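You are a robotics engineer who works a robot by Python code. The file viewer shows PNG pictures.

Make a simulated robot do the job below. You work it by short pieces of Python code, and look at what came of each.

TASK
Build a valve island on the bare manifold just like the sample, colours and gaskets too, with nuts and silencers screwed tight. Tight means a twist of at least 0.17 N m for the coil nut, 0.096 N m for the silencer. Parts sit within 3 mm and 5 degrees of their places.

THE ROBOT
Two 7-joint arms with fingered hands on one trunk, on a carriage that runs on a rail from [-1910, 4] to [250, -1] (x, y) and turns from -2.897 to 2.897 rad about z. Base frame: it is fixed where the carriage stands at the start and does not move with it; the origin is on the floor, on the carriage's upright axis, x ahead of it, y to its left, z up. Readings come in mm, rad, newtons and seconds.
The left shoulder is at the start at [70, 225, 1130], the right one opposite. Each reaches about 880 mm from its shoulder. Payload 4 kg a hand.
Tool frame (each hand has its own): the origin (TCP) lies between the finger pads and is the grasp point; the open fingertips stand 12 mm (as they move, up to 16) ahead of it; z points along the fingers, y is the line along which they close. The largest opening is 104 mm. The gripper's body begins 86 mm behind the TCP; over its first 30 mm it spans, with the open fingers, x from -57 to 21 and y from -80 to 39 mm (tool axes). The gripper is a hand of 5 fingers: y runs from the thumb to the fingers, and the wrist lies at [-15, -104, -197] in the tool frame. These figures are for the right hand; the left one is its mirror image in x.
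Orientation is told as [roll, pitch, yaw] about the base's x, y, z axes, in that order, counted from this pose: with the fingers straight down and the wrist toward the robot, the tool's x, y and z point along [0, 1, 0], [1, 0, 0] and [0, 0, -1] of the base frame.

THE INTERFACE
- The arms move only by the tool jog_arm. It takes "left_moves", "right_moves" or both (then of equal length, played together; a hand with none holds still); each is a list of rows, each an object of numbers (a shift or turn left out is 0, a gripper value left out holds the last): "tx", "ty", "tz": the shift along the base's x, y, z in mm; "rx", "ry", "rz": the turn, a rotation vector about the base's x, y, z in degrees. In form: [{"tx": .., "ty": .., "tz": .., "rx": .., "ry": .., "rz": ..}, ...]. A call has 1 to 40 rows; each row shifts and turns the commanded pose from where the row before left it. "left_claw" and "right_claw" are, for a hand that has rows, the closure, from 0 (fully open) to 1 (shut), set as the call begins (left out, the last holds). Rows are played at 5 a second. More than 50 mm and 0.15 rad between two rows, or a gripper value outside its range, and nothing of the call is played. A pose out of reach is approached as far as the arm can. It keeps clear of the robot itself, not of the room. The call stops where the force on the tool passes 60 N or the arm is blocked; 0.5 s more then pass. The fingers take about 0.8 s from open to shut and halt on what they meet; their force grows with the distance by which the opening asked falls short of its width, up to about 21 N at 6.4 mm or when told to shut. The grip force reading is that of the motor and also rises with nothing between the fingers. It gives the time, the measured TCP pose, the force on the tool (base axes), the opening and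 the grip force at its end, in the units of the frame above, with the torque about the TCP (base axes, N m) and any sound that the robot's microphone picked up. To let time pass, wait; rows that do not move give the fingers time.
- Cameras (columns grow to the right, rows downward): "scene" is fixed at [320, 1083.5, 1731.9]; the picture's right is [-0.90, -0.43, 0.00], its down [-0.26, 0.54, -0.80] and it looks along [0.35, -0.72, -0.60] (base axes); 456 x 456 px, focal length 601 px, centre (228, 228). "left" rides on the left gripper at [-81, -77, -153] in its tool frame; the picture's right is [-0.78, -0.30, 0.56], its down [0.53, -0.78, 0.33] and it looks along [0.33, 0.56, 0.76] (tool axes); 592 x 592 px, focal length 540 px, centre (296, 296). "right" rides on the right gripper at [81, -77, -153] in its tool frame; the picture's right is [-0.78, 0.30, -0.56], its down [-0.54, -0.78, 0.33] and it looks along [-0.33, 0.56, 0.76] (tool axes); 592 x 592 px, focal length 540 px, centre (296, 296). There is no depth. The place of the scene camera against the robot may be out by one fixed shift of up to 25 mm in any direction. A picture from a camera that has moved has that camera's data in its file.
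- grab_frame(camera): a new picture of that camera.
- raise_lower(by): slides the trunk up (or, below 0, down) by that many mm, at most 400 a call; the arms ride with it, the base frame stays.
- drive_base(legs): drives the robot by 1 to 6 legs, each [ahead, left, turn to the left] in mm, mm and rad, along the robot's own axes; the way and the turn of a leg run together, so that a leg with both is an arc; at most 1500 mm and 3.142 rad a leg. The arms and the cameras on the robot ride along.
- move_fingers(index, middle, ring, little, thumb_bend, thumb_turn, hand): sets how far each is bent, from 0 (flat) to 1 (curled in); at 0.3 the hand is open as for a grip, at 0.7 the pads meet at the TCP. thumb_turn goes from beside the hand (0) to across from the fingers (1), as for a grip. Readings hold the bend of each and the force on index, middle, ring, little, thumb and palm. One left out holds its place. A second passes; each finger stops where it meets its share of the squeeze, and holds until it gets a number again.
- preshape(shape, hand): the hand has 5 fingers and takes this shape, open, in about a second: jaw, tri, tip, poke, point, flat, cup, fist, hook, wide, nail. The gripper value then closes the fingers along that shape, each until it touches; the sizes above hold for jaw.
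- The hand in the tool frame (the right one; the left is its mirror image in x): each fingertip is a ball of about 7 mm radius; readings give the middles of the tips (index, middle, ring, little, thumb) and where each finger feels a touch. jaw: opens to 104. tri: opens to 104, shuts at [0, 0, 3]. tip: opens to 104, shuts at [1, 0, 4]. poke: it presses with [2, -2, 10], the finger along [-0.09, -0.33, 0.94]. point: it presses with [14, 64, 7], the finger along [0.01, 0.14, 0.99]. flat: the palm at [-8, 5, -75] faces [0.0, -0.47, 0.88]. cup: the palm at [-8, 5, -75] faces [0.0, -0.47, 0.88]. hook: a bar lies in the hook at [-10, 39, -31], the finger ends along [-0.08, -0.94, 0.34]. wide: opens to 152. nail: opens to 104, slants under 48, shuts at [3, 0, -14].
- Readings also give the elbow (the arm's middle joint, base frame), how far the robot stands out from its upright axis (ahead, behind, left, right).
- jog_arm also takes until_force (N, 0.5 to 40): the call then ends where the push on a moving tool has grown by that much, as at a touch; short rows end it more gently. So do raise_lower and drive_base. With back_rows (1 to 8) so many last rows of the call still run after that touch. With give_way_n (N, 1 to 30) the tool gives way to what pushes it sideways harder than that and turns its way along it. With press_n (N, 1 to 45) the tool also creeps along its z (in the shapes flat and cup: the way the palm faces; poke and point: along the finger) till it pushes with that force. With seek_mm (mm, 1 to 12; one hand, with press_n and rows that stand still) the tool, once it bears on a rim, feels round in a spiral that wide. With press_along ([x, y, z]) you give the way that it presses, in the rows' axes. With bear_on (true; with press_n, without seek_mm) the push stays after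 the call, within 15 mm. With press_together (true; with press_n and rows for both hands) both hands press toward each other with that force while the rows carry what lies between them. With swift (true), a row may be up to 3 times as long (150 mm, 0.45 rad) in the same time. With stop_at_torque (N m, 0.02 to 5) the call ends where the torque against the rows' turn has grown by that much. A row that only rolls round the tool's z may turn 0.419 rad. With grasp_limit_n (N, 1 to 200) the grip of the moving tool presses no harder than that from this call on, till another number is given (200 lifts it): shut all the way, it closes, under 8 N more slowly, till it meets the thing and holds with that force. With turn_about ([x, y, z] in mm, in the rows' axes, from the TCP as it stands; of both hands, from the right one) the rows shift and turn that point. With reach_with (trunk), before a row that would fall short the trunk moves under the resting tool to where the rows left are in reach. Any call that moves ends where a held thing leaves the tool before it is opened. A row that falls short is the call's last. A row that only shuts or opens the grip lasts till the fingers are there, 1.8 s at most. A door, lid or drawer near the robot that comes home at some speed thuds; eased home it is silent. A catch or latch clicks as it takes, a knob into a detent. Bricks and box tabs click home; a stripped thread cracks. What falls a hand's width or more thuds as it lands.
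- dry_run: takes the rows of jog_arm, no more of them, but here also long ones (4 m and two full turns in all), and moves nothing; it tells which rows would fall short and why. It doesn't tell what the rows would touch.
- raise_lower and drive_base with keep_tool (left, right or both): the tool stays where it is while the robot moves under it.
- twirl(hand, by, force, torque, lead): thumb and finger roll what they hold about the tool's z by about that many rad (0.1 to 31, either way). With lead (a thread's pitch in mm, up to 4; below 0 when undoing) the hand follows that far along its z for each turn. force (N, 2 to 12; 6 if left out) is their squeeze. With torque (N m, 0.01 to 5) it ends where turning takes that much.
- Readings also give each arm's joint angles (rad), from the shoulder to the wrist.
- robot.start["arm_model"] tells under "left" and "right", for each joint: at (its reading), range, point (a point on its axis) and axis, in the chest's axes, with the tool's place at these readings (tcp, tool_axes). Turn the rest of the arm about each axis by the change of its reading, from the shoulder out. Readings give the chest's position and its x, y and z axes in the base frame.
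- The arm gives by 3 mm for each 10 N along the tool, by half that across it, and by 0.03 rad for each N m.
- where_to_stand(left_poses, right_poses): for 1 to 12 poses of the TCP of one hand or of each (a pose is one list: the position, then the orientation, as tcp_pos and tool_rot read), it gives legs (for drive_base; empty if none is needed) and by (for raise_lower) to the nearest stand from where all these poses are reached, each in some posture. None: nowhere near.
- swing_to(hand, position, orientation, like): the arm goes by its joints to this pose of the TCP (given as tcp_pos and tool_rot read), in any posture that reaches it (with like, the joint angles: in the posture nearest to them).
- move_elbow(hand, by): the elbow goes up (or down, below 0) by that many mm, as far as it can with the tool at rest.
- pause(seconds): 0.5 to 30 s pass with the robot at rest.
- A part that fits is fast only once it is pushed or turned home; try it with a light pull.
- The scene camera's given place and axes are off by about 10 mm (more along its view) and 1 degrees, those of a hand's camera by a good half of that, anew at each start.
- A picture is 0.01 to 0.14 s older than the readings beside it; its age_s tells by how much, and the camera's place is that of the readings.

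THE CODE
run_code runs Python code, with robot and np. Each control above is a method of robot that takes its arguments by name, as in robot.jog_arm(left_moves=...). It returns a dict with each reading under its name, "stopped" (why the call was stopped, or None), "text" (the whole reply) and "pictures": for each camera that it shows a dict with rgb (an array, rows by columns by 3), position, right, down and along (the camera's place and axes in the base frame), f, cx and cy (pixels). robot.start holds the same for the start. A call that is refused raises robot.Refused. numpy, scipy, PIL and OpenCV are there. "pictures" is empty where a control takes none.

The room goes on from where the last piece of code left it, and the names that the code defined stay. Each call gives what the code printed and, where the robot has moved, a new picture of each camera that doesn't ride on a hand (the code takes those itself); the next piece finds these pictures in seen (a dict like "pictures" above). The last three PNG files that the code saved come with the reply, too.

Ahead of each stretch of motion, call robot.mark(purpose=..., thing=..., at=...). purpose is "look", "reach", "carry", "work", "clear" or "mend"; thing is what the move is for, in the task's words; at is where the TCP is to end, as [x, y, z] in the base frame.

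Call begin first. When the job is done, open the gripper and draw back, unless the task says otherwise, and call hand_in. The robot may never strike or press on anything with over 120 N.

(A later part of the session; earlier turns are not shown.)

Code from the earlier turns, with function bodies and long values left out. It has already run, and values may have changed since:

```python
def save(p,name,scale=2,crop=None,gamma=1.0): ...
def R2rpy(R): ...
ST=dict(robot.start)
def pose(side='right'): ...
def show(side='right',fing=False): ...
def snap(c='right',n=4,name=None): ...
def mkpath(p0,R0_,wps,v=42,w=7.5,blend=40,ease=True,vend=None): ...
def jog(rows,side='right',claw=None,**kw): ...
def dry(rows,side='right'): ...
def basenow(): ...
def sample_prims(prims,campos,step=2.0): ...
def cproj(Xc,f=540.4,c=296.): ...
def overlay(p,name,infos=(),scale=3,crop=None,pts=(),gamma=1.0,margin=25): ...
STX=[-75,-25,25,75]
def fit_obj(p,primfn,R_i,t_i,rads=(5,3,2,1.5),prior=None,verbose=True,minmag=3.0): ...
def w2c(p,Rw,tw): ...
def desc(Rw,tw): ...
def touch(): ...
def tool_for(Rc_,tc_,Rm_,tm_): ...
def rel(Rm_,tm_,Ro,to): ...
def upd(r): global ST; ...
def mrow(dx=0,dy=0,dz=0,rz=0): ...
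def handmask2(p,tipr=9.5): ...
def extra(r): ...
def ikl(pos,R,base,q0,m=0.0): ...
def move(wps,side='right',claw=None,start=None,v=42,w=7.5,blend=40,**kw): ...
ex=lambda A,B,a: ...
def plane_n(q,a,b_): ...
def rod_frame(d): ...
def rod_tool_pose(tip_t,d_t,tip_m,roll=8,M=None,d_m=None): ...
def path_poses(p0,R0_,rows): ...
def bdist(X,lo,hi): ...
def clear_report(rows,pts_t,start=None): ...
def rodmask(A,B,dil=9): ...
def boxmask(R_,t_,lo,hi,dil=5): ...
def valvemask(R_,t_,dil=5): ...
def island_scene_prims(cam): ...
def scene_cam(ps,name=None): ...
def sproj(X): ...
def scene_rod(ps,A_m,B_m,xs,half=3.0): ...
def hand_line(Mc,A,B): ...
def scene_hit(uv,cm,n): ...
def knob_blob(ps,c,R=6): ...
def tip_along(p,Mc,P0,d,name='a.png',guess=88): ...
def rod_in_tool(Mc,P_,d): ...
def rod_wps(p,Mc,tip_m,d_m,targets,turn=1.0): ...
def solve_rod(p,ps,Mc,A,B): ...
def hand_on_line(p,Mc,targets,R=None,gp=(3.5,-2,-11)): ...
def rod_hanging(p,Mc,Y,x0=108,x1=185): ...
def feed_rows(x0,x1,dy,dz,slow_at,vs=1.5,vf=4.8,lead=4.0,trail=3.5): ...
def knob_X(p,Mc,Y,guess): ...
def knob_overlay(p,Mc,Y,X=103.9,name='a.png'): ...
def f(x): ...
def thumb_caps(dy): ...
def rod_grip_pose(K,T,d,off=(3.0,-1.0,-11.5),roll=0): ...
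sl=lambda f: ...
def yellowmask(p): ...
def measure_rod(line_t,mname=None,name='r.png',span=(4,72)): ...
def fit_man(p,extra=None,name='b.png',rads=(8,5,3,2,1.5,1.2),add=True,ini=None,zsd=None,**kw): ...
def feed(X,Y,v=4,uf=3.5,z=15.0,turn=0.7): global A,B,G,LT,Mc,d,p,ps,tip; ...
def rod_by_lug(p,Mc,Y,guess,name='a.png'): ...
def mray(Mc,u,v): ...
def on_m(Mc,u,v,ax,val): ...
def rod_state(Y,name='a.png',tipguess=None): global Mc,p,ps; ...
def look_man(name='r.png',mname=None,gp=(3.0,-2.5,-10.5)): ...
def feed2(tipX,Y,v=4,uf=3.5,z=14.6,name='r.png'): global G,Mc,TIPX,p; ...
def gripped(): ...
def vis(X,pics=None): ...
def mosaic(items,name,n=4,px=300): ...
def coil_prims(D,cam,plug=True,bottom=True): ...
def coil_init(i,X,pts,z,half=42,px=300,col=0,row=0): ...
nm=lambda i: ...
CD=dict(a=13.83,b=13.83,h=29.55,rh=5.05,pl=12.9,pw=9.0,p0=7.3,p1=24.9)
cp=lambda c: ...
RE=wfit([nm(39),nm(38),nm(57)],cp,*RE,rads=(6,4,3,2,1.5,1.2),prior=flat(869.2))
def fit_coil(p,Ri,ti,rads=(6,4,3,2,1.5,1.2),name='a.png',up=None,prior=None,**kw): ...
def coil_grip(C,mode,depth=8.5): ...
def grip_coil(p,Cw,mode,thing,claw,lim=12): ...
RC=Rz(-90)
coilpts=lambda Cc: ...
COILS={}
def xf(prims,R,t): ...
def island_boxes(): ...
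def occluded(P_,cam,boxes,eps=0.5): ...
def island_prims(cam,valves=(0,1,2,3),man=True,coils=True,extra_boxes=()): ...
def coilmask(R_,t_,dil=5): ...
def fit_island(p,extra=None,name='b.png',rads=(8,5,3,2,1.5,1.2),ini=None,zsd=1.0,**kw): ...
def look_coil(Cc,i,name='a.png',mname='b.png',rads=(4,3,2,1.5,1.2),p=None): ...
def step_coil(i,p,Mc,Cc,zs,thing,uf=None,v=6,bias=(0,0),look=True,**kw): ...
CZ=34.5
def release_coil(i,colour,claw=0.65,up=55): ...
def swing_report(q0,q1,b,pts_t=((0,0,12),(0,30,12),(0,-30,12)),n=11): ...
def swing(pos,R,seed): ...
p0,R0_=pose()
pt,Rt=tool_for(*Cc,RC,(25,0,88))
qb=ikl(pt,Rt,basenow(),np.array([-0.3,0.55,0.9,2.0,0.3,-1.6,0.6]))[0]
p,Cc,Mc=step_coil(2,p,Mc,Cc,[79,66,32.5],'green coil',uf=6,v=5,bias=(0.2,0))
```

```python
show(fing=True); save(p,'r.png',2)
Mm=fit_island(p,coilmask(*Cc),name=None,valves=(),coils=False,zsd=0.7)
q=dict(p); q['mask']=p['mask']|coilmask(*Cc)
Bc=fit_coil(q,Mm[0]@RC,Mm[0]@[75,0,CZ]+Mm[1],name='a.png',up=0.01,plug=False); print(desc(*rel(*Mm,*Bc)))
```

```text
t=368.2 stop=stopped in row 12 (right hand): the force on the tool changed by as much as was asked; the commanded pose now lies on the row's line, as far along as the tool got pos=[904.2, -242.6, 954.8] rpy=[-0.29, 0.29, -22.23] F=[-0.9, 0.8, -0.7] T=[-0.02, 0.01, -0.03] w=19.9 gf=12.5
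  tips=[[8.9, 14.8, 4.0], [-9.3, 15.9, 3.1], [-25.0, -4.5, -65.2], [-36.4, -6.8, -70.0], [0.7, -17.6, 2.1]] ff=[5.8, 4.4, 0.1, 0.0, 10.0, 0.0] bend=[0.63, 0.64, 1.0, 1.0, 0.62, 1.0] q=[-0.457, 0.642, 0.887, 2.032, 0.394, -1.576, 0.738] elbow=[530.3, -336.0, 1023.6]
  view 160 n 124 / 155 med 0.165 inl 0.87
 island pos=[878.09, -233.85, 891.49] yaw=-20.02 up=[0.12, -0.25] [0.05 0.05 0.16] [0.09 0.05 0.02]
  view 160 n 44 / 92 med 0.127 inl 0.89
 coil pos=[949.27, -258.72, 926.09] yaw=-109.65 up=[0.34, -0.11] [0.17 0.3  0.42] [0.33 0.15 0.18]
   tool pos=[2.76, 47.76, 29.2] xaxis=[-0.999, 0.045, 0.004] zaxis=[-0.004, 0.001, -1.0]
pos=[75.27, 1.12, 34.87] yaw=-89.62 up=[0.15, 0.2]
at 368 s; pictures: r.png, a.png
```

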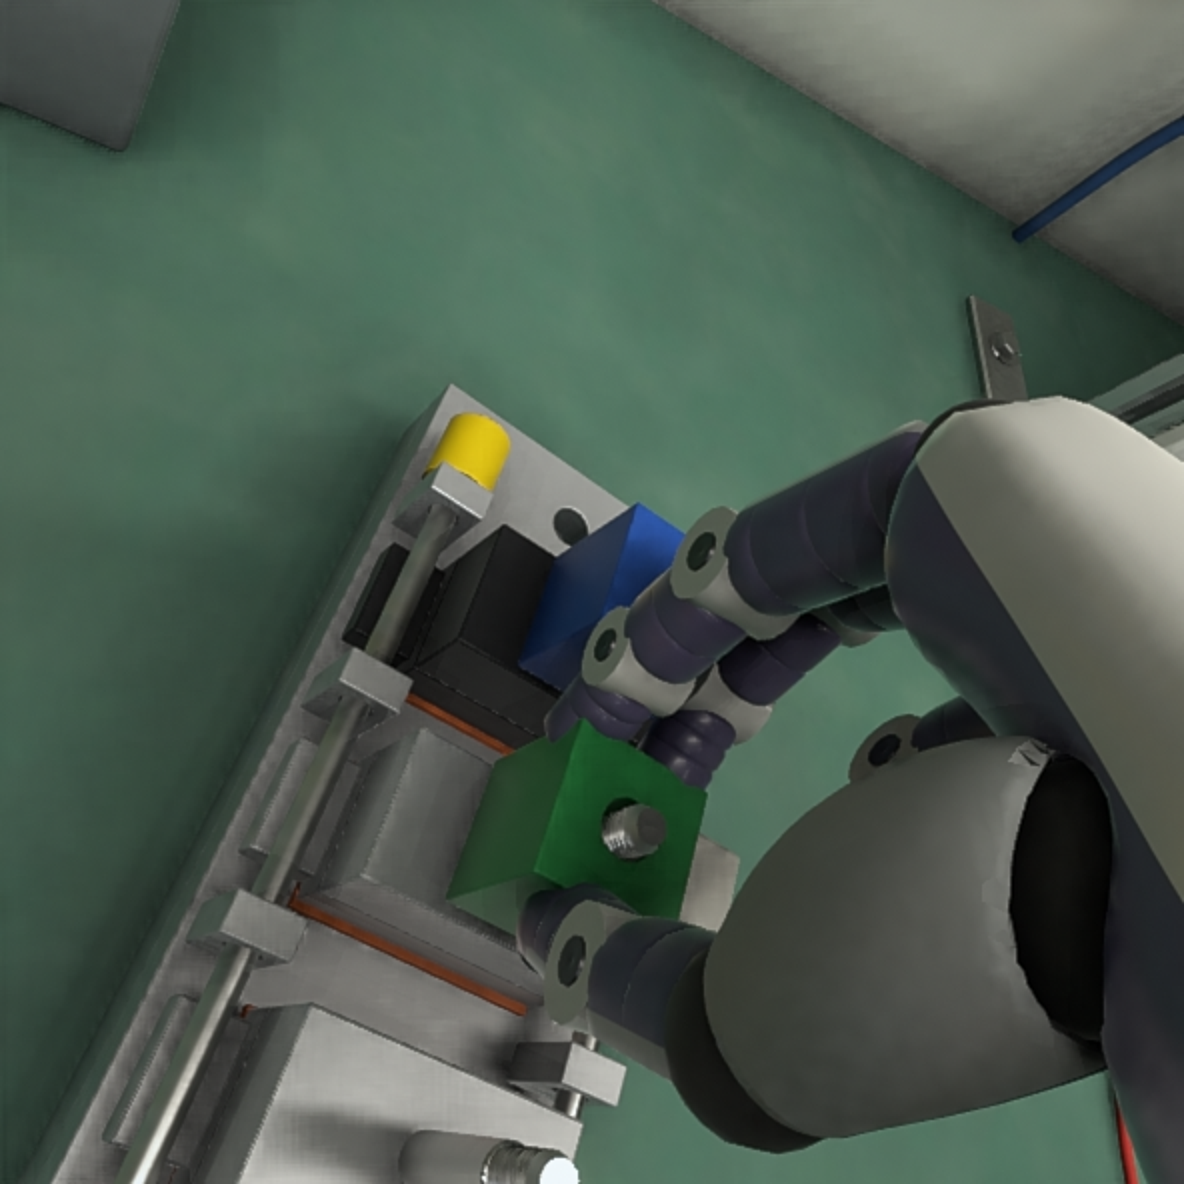

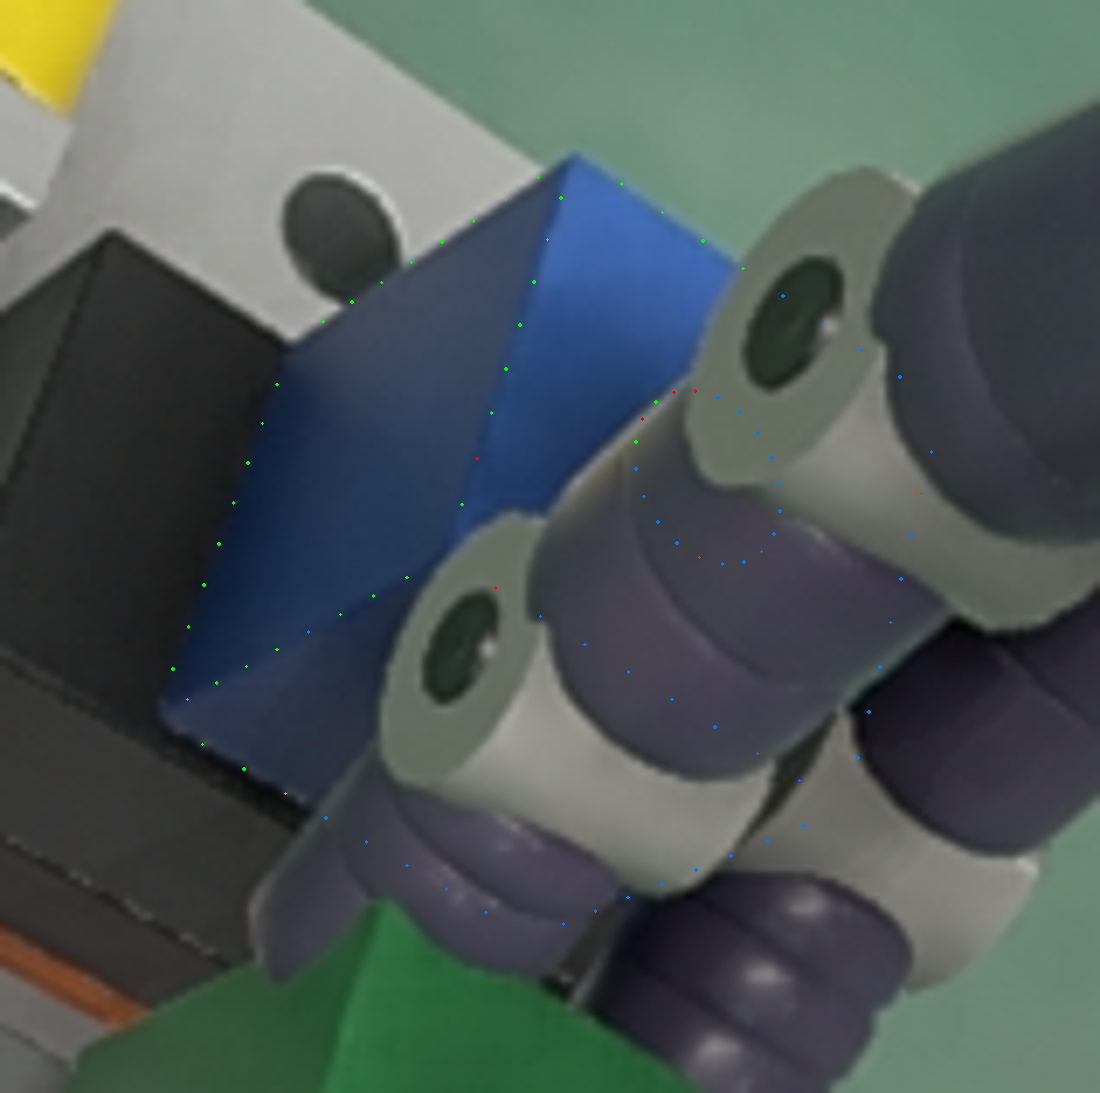

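```python
p0,_=pose(); robot.mark(purpose='work',thing='green coil',at=[float(p0[0]),float(p0[1]),float(p0[2]-4.5)])
r=jog([{'tz':-2},{'tz':-2},{},{},{}],press_n=6); show(fing=True); extra(r); touch()
p,Cc,Mc=look_coil(Cc,2,mname=None)
```

```text
t=369.4 stop=None pos=[903.5, -242.4, 951.9] rpy=[-0.23, -0.06, -22.12] F=[-1.6, 0.4, 4.8] T=[-0.06, -0.06, -0.06] w=18.9 gf=12.0
  tips=[[9.5, 14.5, 4.0], [-9.3, 15.9, 3.1], [-25.0, -4.5, -65.2], [-36.9, -6.0, -69.7], [0.6, -16.5, 3.3]] ff=[5.0, 7.5, 0.1, 0.0, 10.7, 0.0] bend=[0.64, 0.64, 1.0, 1.0, 0.62, 1.0] q=[-0.457, 0.635, 0.878, 2.028, 0.384, -1.562, 0.742] elbow=[533.0, -331.5, 1022.8]
  >> []
  touch [[8.9, 13.2, 3.9], [-6.5, 12.6, 7.5], None, None, [1.0, -14.8, 2.9]]
  view 161 n 60 / 106 med 0.123 inl 0.82
 coil pos=[901.58, -241.58, 926.14] yaw=-111.44 up=[1.18, -0.32] [0.11 0.12 0.21] [0.16 0.11 0.11]
   tool pos=[-0.11, -2.52, 26.13] xaxis=[-1.0, 0.013, 0.002] zaxis=[-0.001, 0.022, -1.0]
  view 161 n 121 / 149 med 0.13 inl 0.93
 island pos=[877.93, -233.59, 891.59] yaw=-19.96 up=[0.09, -0.24] [0.06 0.05 0.15] [0.08 0.05 0.02]
  view 161 n 28 / 110 med 0.149 inl 0.89
 island pos=[878.72, -234.66, 891.26] yaw=-18.90 up=[-0.19, -0.03] [0.19 0.18 0.27] [0.19 0.19 0.17]
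coil vs manifold pos=[24.85, 0.69, 34.62] yaw=-91.49 up=[1.05, 0.3]
coil vs valve    pos=[23.97, 0.91, 34.81] yaw=-92.55 up=[1.39, 0.17]
at 369 s; pictures: scene, a.png
```

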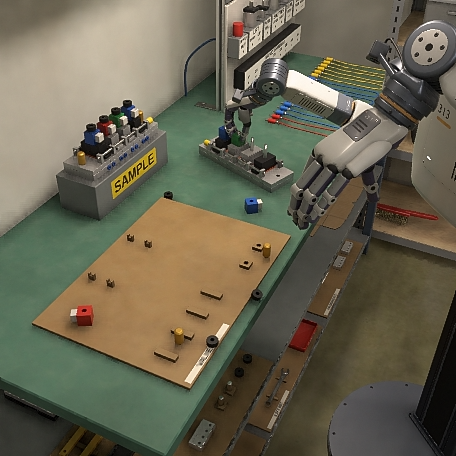

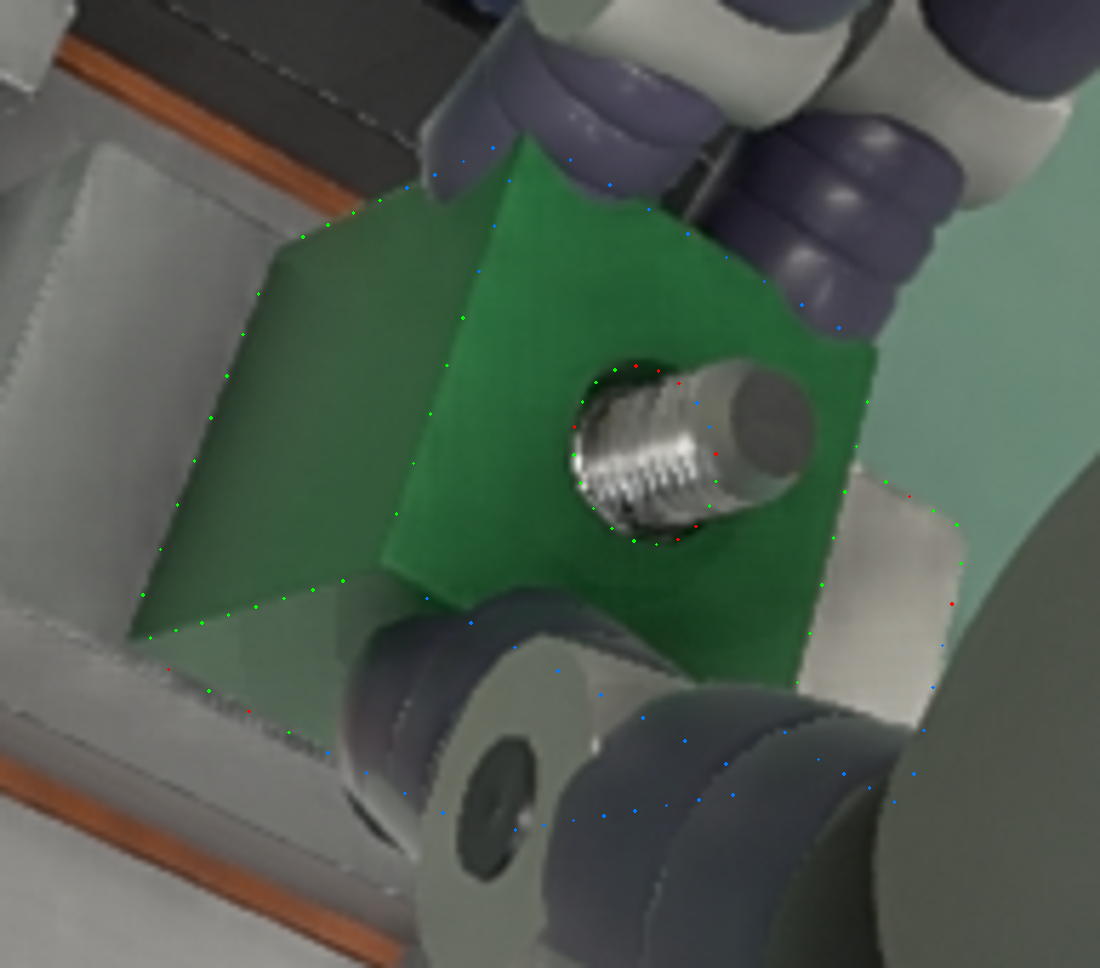

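```python
r=jog([mrow(dx=-0.8,dz=3.0,rz=2.5)]); show()
p0,_=pose(); robot.mark(purpose='clear',thing='green coil',at=[float(p0[0]),float(p0[1]),float(p0[2]+55)])
r=jog([mrow(dx=-0.5,dz=2.0),{}],claw=0.69); COILS[2]='green'; show(fing=True); touch()
p,Cc,Mc=look_coil(Cc,2,mname=None); save(p,'r.png',2)
```

```text
t=370.0 stop=None pos=[904.0, -242.9, 952.9] rpy=[-0.23, 0.57, -19.77] F=[0.4, -0.6, 1.2] T=[-0.04, -0.05, -0.05] w=18.6 gf=12.3
t=370.8 stop=None pos=[901.4, -240.9, 952.3] rpy=[-0.23, 0.57, -19.77] F=[-1.6, 0.0, 2.0] T=[-0.03, -0.06, -0.05] w=30.1 gf=0.2
  tips=[[8.6, 22.9, 4.0], [-9.6, 21.2, 2.3], [-25.7, -5.4, -62.5], [-37.0, -6.1, -68.0], [1.2, -23.5, 3.4]] ff=[0.0, 2.7, 0.1, 0.0, 0.0, 0.0] bend=[0.58, 0.6, 1.0, 1.0, 0.57, 1.0] q=[-0.468, 0.639, 0.892, 2.03, 0.419, -1.553, 0.703] elbow=[530.5, -337.1, 1022.7]
  touch [None, [-9.0, 41.9, -3.5], None, None, None]
  view 162 n 81 / 106 med 0.261 inl 0.74
 coil pos=[900.74, -241.39, 925.39] yaw=-109.27 up=[0.56, -0.03] [0.1  0.13 0.2 ] [0.17 0.1  0.11]
   tool pos=[0.11, -0.48, 27.81] xaxis=[-1.0, 0.01, 0.001] zaxis=[-0.001, -0.0, -1.0]
  view 162 n 116 / 141 med 0.163 inl 0.91
 island pos=[877.8, -233.95, 890.9] yaw=-19.96 up=[0.08, -0.15] [0.07 0.05 0.18] [0.09 0.05 0.02]
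  view 162 n 27 / 54 med 0.172 inl 0.89
 island pos=[877.97, -234.39, 891.11] yaw=-18.85 up=[-0.12, -0.09] [0.2  0.2  0.29] [0.19 0.21 0.19]
coil vs manifold pos=[24.02, 0.91, 34.54] yaw=-89.31 up=[0.41, 0.28]
coil vs valve    pos=[23.86, 0.8, 34.24] yaw=-90.42 up=[0.62, 0.28]
at 371 s; pictures: scene, a.png, r.png
```

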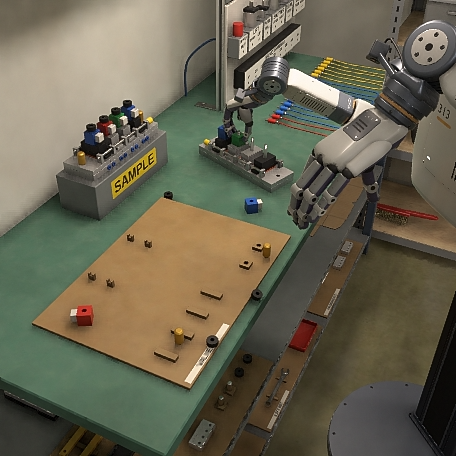

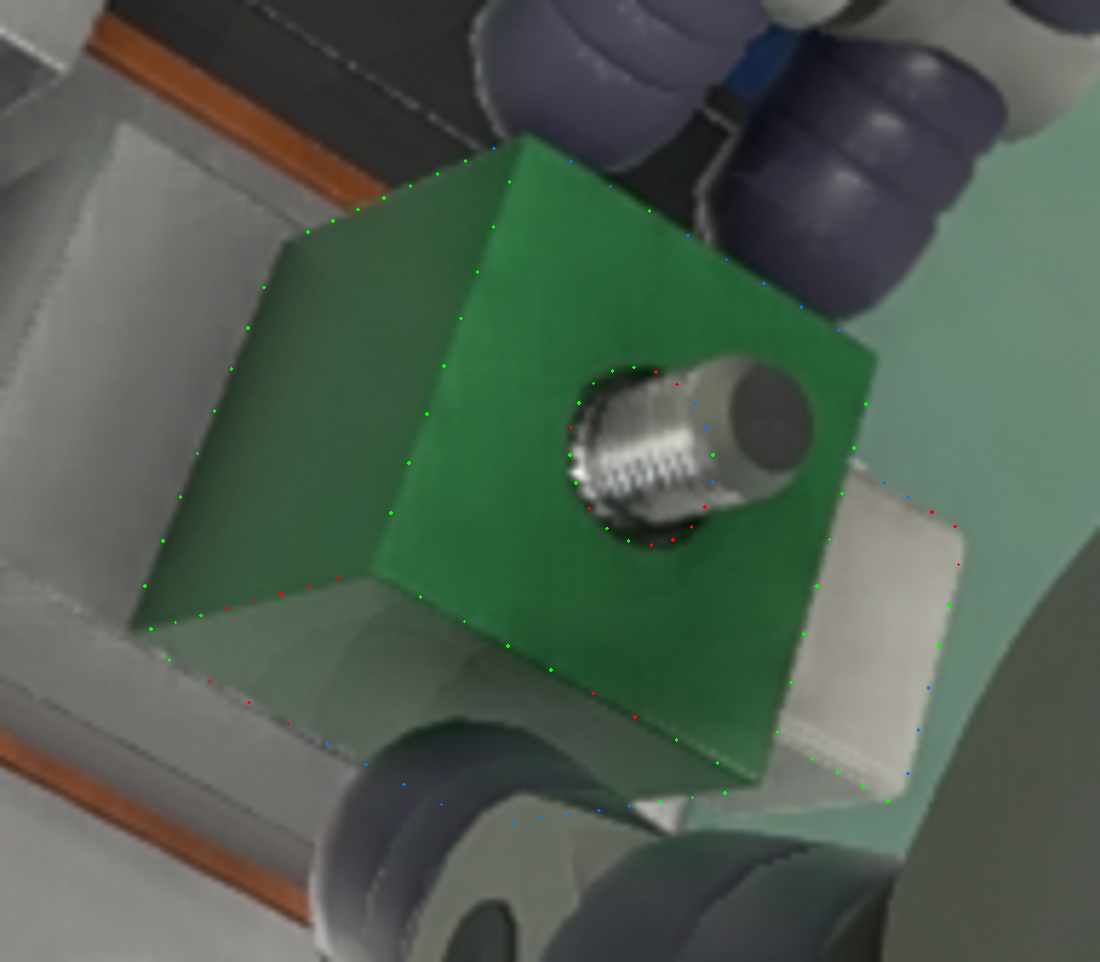

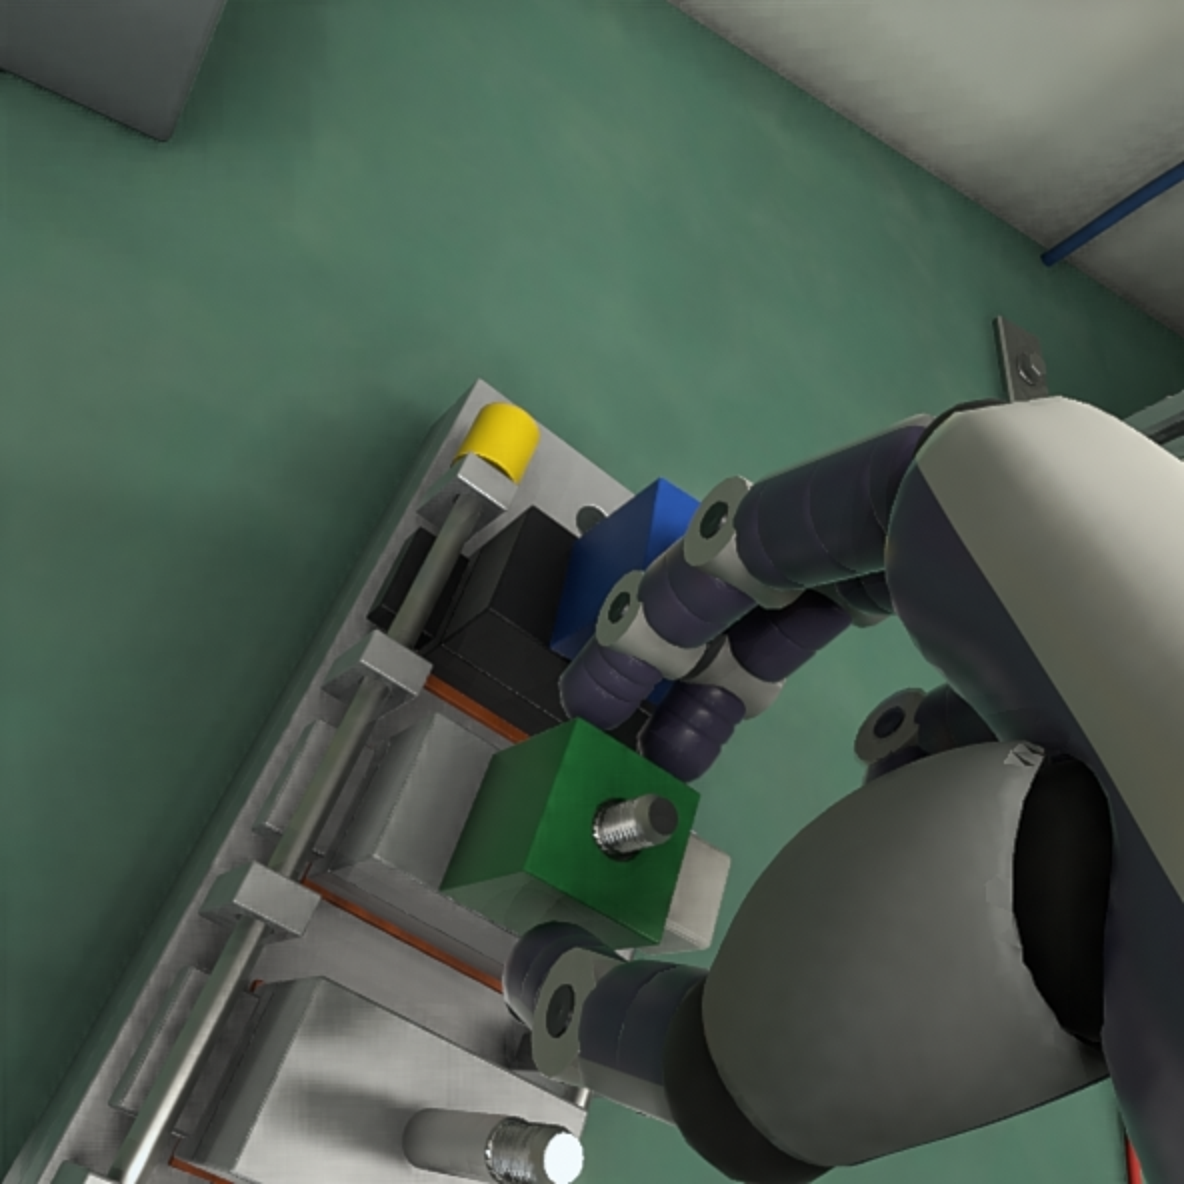

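```python
p0,R0_=pose()
move([(p0+[0,0,62],None)],v=30,blend=15); touch()
p=snap('right',4); p['mask']=handmask2(p); save(p,'r.png',2)
def check_coils(p,names=True):
    Mm=fit_island(p,None,name=None,valves=(),coils=False,zsd=0.7); out={}
    for i in sorted(COILS):
        q=dict(p); m=p['mask'].copy()
        cam=-Mm[0].T@Mm[1]; t=np.array([STX[i],0,CZ]); pr=xf(coil_prims(CD,RC.T@(cam-t)),np.eye(3),np.zeros(3)); pr=[k for k in pr if k[0]!='C']
        P_,T_,ids=sample_prims(pr,RC.T@(cam-t)); ok=~occluded(P_@RC.T+t,cam,island_boxes(),eps=1.6)
        pr=[('L',a-0.12*t_,a+0.88*t_,1) for a,t_ in zip(P_[ok],T_[ok])]
        Ri,ti=Mm[0]@RC,Mm[0]@t+Mm[1]; uv=cproj(P_[ok]@Ri.T+ti); ij=np.clip(uv.astype(int),0,591)
        nvis=(((uv>3)&(uv<589)).all(1)&~m[ij[:,1],ij[:,0]]).sum()
        if nvis<18: print(' coil',i,'not visible',nvis); continue
        pri=lambda x:np.r_[x[:2]/1.5,x[2]/0.7,x[3:5]/0.006]
        R_,t_,sd,inf=fit_obj(q,lambda c:pr,Ri,ti,rads=(6,4,3,2,1.5,1.2),prior=pri,minmag=2.5,verbose=False)
        print(' coil',i,COILS[i],desc(*rel(*Mm,R_,t_)),'n',inf['ok'].sum(),'inl %.2f'%(np.abs(inf['e'][inf['ok']])<0.6).mean(),'sdyaw %.2f'%np.degrees(sd[5])); out[i]=inf
    if names and out: overlay(p,'c.png',list(out.values()),gamma=0.8)
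    return Mm
Mm=check_coils(p)
Pr,Rr=coil_grip(RE,'side'); print(Pr,np.degrees(R2rpy(Rr)))
for h in (45.5,60,70,80):
    b=(244,h,basenow()[2]); q,e,el=ikl(Pr,Rr,b,np.array([0.5,0.77,-0.54,2.0,1.1,-1.31,-0.18])); q2,e2,el2=ikl(Pr+[0,0,72],Rr,b,q); print(h,q.round(2),e,el.round(),q2.round(2),e2)
```

```text
t=372.3 stop=None pos=[902.4, -242.7, 1014.9] rpy=[-0.23, 0.63, -19.65] F=[0.5, 0.2, -0.5] T=[-0.02, 0.02, -0.01] w=33.2 gf=0.1
   q [-0.435, 0.731, 0.991, 2.075, 0.504, -1.714, 0.682] elbow [562.5, -340.9, 1039.0] miss [ 1.  -1.8  0.6]
  touch None
  view 163 n 143 / 159 med 0.142 inl 0.9
 island pos=[877.43, -233.54, 891.26] yaw=-19.91 up=[0.06, -0.06] [0.05 0.05 0.17] [0.09 0.05 0.03]
 coil 2 green pos=[24.46, 0.77, 34.55] yaw=-88.84 up=[0.09, -0.08] n 77 inl 0.96 sdyaw 0.10
 coil 3 blue pos=[75.43, 1.25, 34.95] yaw=-80.96 up=[0.0, 0.08] n 71 inl 0.99 sdyaw 0.12
[910.04 456.32 892.95] [ -0.26  -0.02 119.85]
45.5 [ 1.26  0.06 -0.38  0.12  1.05 -1.09 -1.52] 47.2 [ 694.  118. 1178.] [ 1.36  0.07 -0.39  0.12  1.04 -1.21 -1.45] 37.0
60 [ 1.24  0.36 -0.59  0.12  1.35 -1.22 -1.53] 12.1 [ 724.  161. 1176.] [ 1.36  0.37 -0.61  0.12  1.32 -1.34 -1.46] 2.0
70 [ 1.    0.65 -0.4   0.49  1.31 -1.32 -1.38] 0.0 [ 749.  148. 1130.] [ 1.02  0.72 -0.4   0.69  1.31 -1.44 -1.21] 0.0
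80 [ 0.68  0.9  -0.23  0.76  1.44 -1.32 -1.28] 0.0 [ 764.  131. 1111.] [ 0.72  0.98 -0.22  0.9   1.45 -1.42 -1.14] 0.0
at 372 s; pictures: scene, r.png, c.png
```

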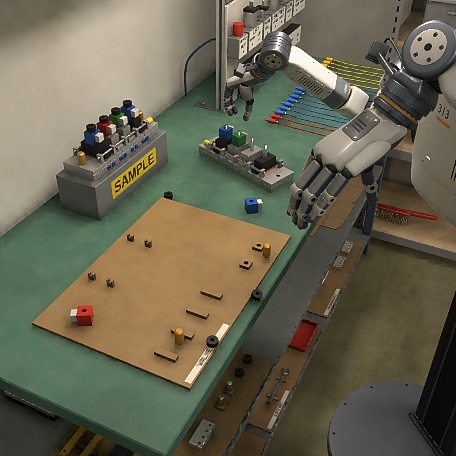

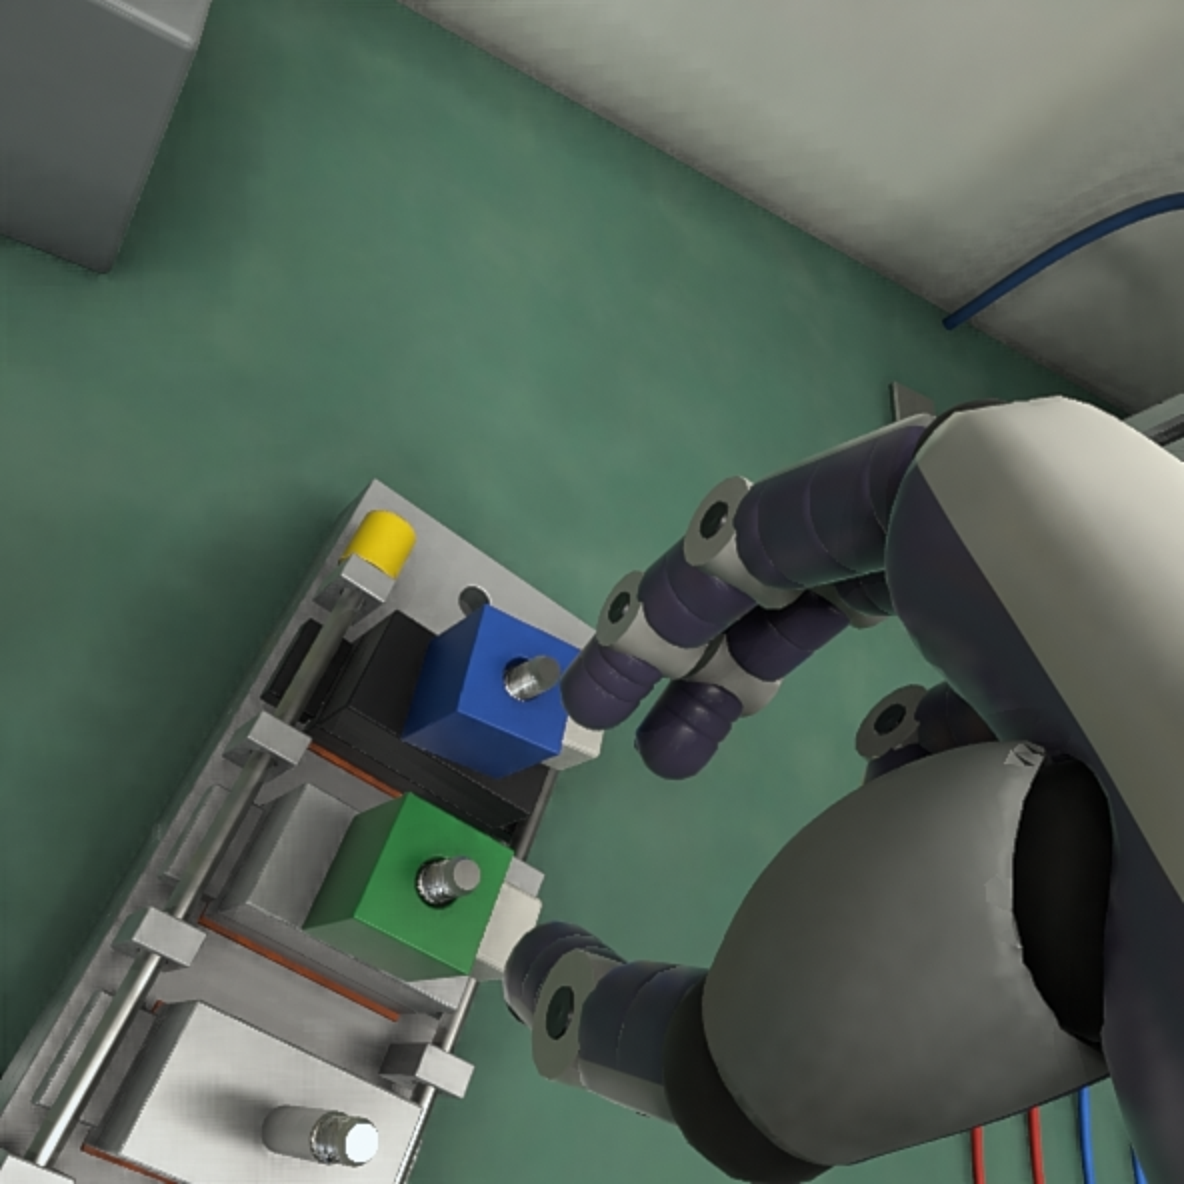

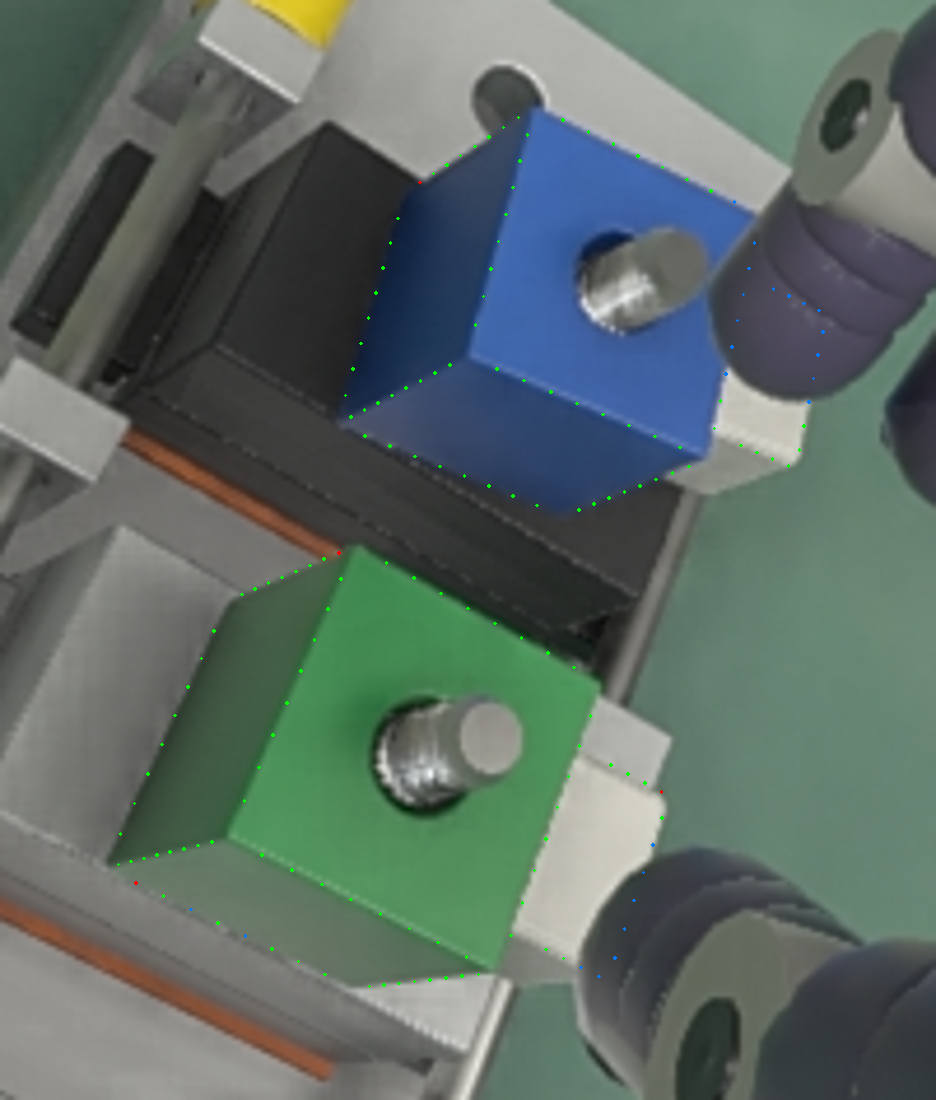

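```python
Pr,Rr=coil_grip(RE,'side',depth=7.5)
robot.mark(purpose='reach',thing='red coil',at=[float(v) for v in Pr])
r=upd(robot.drive_base(legs=[[0,0,float(np.radians(32))]])); show(); print(basenow()); extra(r)
qb,e,el=ikl(Pr+[0,0,72],Rr,basenow(),np.array([0.72,0.9,-0.3,0.9,1.4,-1.42,-1.14])); print(qb.round(2),e,el)
swing_report(np.array(ST['right_joint angles']),qb,basenow())
rows=mkpath(*pose(),[(Pr+[0,0,72],Rr)]); print(dry(rows)['text'][:200]); clear_report(rows,[[0,0,12]])
```

```text
t=374.4 stop=None pos=[931.0, 145.4, 1014.2] rpy=[-0.23, 0.63, 12.55] F=[-0.7, -0.7, 0.6] T=[0.0, 0.01, -0.01] w=33.2 gf=0.1
(244.9, np.float64(77.76638459483958), 1264.4)
  >> []
[ 0.79  0.93 -0.27  0.87  1.41 -1.43 -1.14] 0.0 [ 776.55  122.26 1131.94]
[ 932.  146. 1014.] [-0.  1. 12.] [ 694. -120. 1040.] held: sample 122 man 324 zmin 1002 | hand: sample 95 man 308 | arm: man 135
[923. 188. 985.] [-0.  7. 25.] [ 704.  -90. 1034.] held: sample 139 man 349 zmin 970 | hand: sample 90 man 329 | arm: man 133
[912. 230. 964.] [ 1. 12. 39.] [ 714.  -60. 1031.] held: sample 171 man 377 zmin 946 | hand: sample 108 man 357 | arm: man 142
[901. 270. 948.] [ 4. 14. 52.] [ 724.  -31. 1033.] held: sample 209 man 407 zmin 930 | hand: sample 152 man 390 | arm: man 160
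[891. 307. 939.] [ 6. 14. 65.] [ 733.   -3. 1038.] held: sample 236 man 437 zmin 920 | hand: sample 168 man 427 | arm: man 182
[883. 341. 934.] [ 8. 13. 78.] [ 742.   24. 1047.] held: sample 254 man 468 zmin 916 | hand: sample 180 man 463 | arm: man 208
[879. 371. 934.] [ 9. 11. 89.] [ 750.   49. 1059.] held: sample 270 man 497 zmin 916 | hand: sample 198 man 486 | arm: man 234
[879. 398. 937.] [ 8.  9. 98.] [ 757.   71. 1074.] held: sample 285 man 524 zmin 921 | hand: sample 218 man 508 | arm: man 261
[884. 421. 943.] [  7.   6. 107.] [ 764.   91. 1091.] held: sample 296 man 551 zmin 929 | hand: sample 238 man 519 | arm: man 287
[894. 441. 953.] [  4.   3. 114.] [ 771.  108. 1111.] held: sample 304 man 575 zmin 940 | hand: sample 252 man 523 | arm: man 313
[910. 456. 966.] [ -0.  -0. 120.] [ 777.  122. 1132.] held: sample 309 man 598 zmin 954 | hand: sample 254 man 527 | arm: man 337
every row is in reach
right fingertips at the last pose, as now bent (base frame): [[890.0, 473.0, 962.0], [906.0, 481.0, 962.0], [935.0, 462.0, 1022.0], [946.0, 467.0, 1028.0], [922.0, 435.0, 963.0]]
[ 931.  152. 1013.] [-0.43  0.73  0.98  2.07  0.52 -1.7   0.66] 0.0 [ 694. -120. 1040.] held: sample 153 man 344 zmin 1001 | hand: sample 95 man 310 | arm: man 156
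[ 929.  173. 1010.] [-0.42  0.75  0.95  2.05  0.58 -1.63  0.58] 0.0 [ 700. -116. 1043.] held: sample 154 man 362 zmin 998 | hand: sample 91 man 321 | arm: man 156
[ 928.  194. 1007.] [-0.41  0.78  0.91  2.01  0.64 -1.57  0.5 ] 0.0 [ 707. -111. 1047.] held: sample 158 man 381 zmin 995 | hand: sample 89 man 333 | arm: man 156
[ 926.  216. 1003.] [-0.39  0.81  0.87  1.97  0.7  -1.51  0.41] 0.0 [ 714. -105. 1052.] held: sample 165 man 400 zmin 991 | hand: sample 94 man 348 | arm: man 158
[ 925.  237. 1000.] [-0.36  0.84  0.83  1.93  0.77 -1.46  0.32] 0.0 [ 723.  -98. 1057.] held: sample 174 man 418 zmin 988 | hand: sample 108 man 364 | arm: man 161
[923. 258. 997.] [-0.33  0.88  0.77  1.87  0.84 -1.4   0.21] 0.0 [ 732.  -89. 1064.] held: sample 185 man 438 zmin 985 | hand: sample 130 man 382 | arm: man 166
[922. 280. 993.] [-0.29  0.91  0.71  1.81  0.92 -1.35  0.1 ] 0.0 [ 742.  -79. 1071.] held: sample 198 man 457 zmin 981 | hand: sample 154 man 402 | arm: man 174
[921. 301. 990.] [-0.23  0.95  0.63  1.74  1.   -1.31 -0.02] 0.0 [ 751.  -66. 1078.] held: sample 212 man 477 zmin 978 | hand: sample 152 man 423 | arm: man 183
[919. 322. 987.] [-0.15  0.99  0.54  1.66  1.08 -1.28 -0.14] 0.0 [ 761.  -51. 1085.] held: sample 227 man 497 zmin 975 | hand: sample 151 man 446 | arm: man 195
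[918. 343. 983.] [-0.05  1.01  0.43  1.57  1.16 -1.27 -0.28] 0.0 [ 768.  -32. 1091.] held: sample 243 man 516 zmin 971 | hand: sample 155 man 462 | arm: man 210
[916. 365. 980.] [ 0.09  1.02  0.31  1.47  1.22 -1.28 -0.44] 0.0 [ 773.   -8. 1094.] held: sample 260 man 537 zmin 968 | hand: sample 166 man 478 | arm: man 226
[915. 386. 977.] [ 0.24  1.01  0.2   1.37  1.27 -1.32 -0.6 ] 0.0 [ 775.   20. 1096.] held: sample 278 man 557 zmin 965 | hand: sample 182 man 497 | arm: man 246
[913. 407. 974.] [ 0.4   0.97  0.1   1.24  1.29 -1.37 -0.76] 0.0 [ 775.   51. 1097.] held: sample 296 man 577 zmin 962 | hand: sample 203 man 505 | arm: man 271
[912. 429. 970.] [ 0.56  0.93  0.    1.1   1.29 -1.43 -0.93] 0.0 [ 772.   86. 1103.] held: sample 315 man 598 zmin 958 | hand: sample 228 man 516 | arm: man 301
[910. 450. 967.] [ 0.72  0.88 -0.08  0.93  1.27 -1.49 -1.1 ] 0.0 [ 768.  122. 1113.] held: sample 333 man 618 zmin 955 | hand: sample 249 man 528 | arm: man 337
[910. 456. 966.] [ 0.77  0.86 -0.1   0.87  1.26 -1.5  -1.16] 0.0 [ 766.  133. 1118.] held: sample 339 man 624 zmin 954 | hand: sample 254 man 533 | arm: man 349
at 374 s; pictures: scene
```

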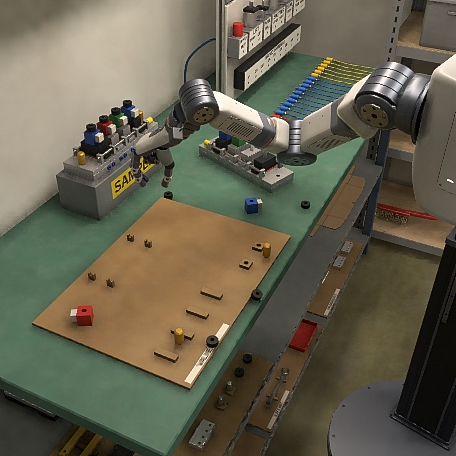

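```python
move([(Pr+[0,0,72],Rr)],claw=0.58)
p=snap('right',4); p['mask']=handmask2(p); save(p,'r.png',2)
Cc=fit_coil(p,*w2c(p,*RE),rads=(12,8,6,4,3,2,1.5,1.2),up=0.005)
```

```text
t=378.0 stop=None pos=[910.0, 455.9, 966.5] rpy=[-0.29, -0.11, 119.81] F=[0.9, -0.6, 0.5] T=[-0.02, 0.02, 0.01] w=42.6 gf=0.0
   q [0.78, 0.897, -0.188, 0.869, 1.346, -1.463, -1.152] elbow [771.4, 125.0, 1124.2] miss [-0.03 -0.42  0.55]
  view 164 n 104 / 106 med 0.118 inl 0.98
 coil pos=[910.78, 455.83, 869.16] yaw=29.43 up=[-0.21, 0.09] [0.1  0.08 0.23] [0.1  0.11 0.1 ]
   tool pos=[-1.1, -1.02, 97.17] xaxis=[-1.0, -0.006, 0.002] zaxis=[-0.002, 0.005, -1.0]
at 378 s; pictures: scene, r.png, a.png
```

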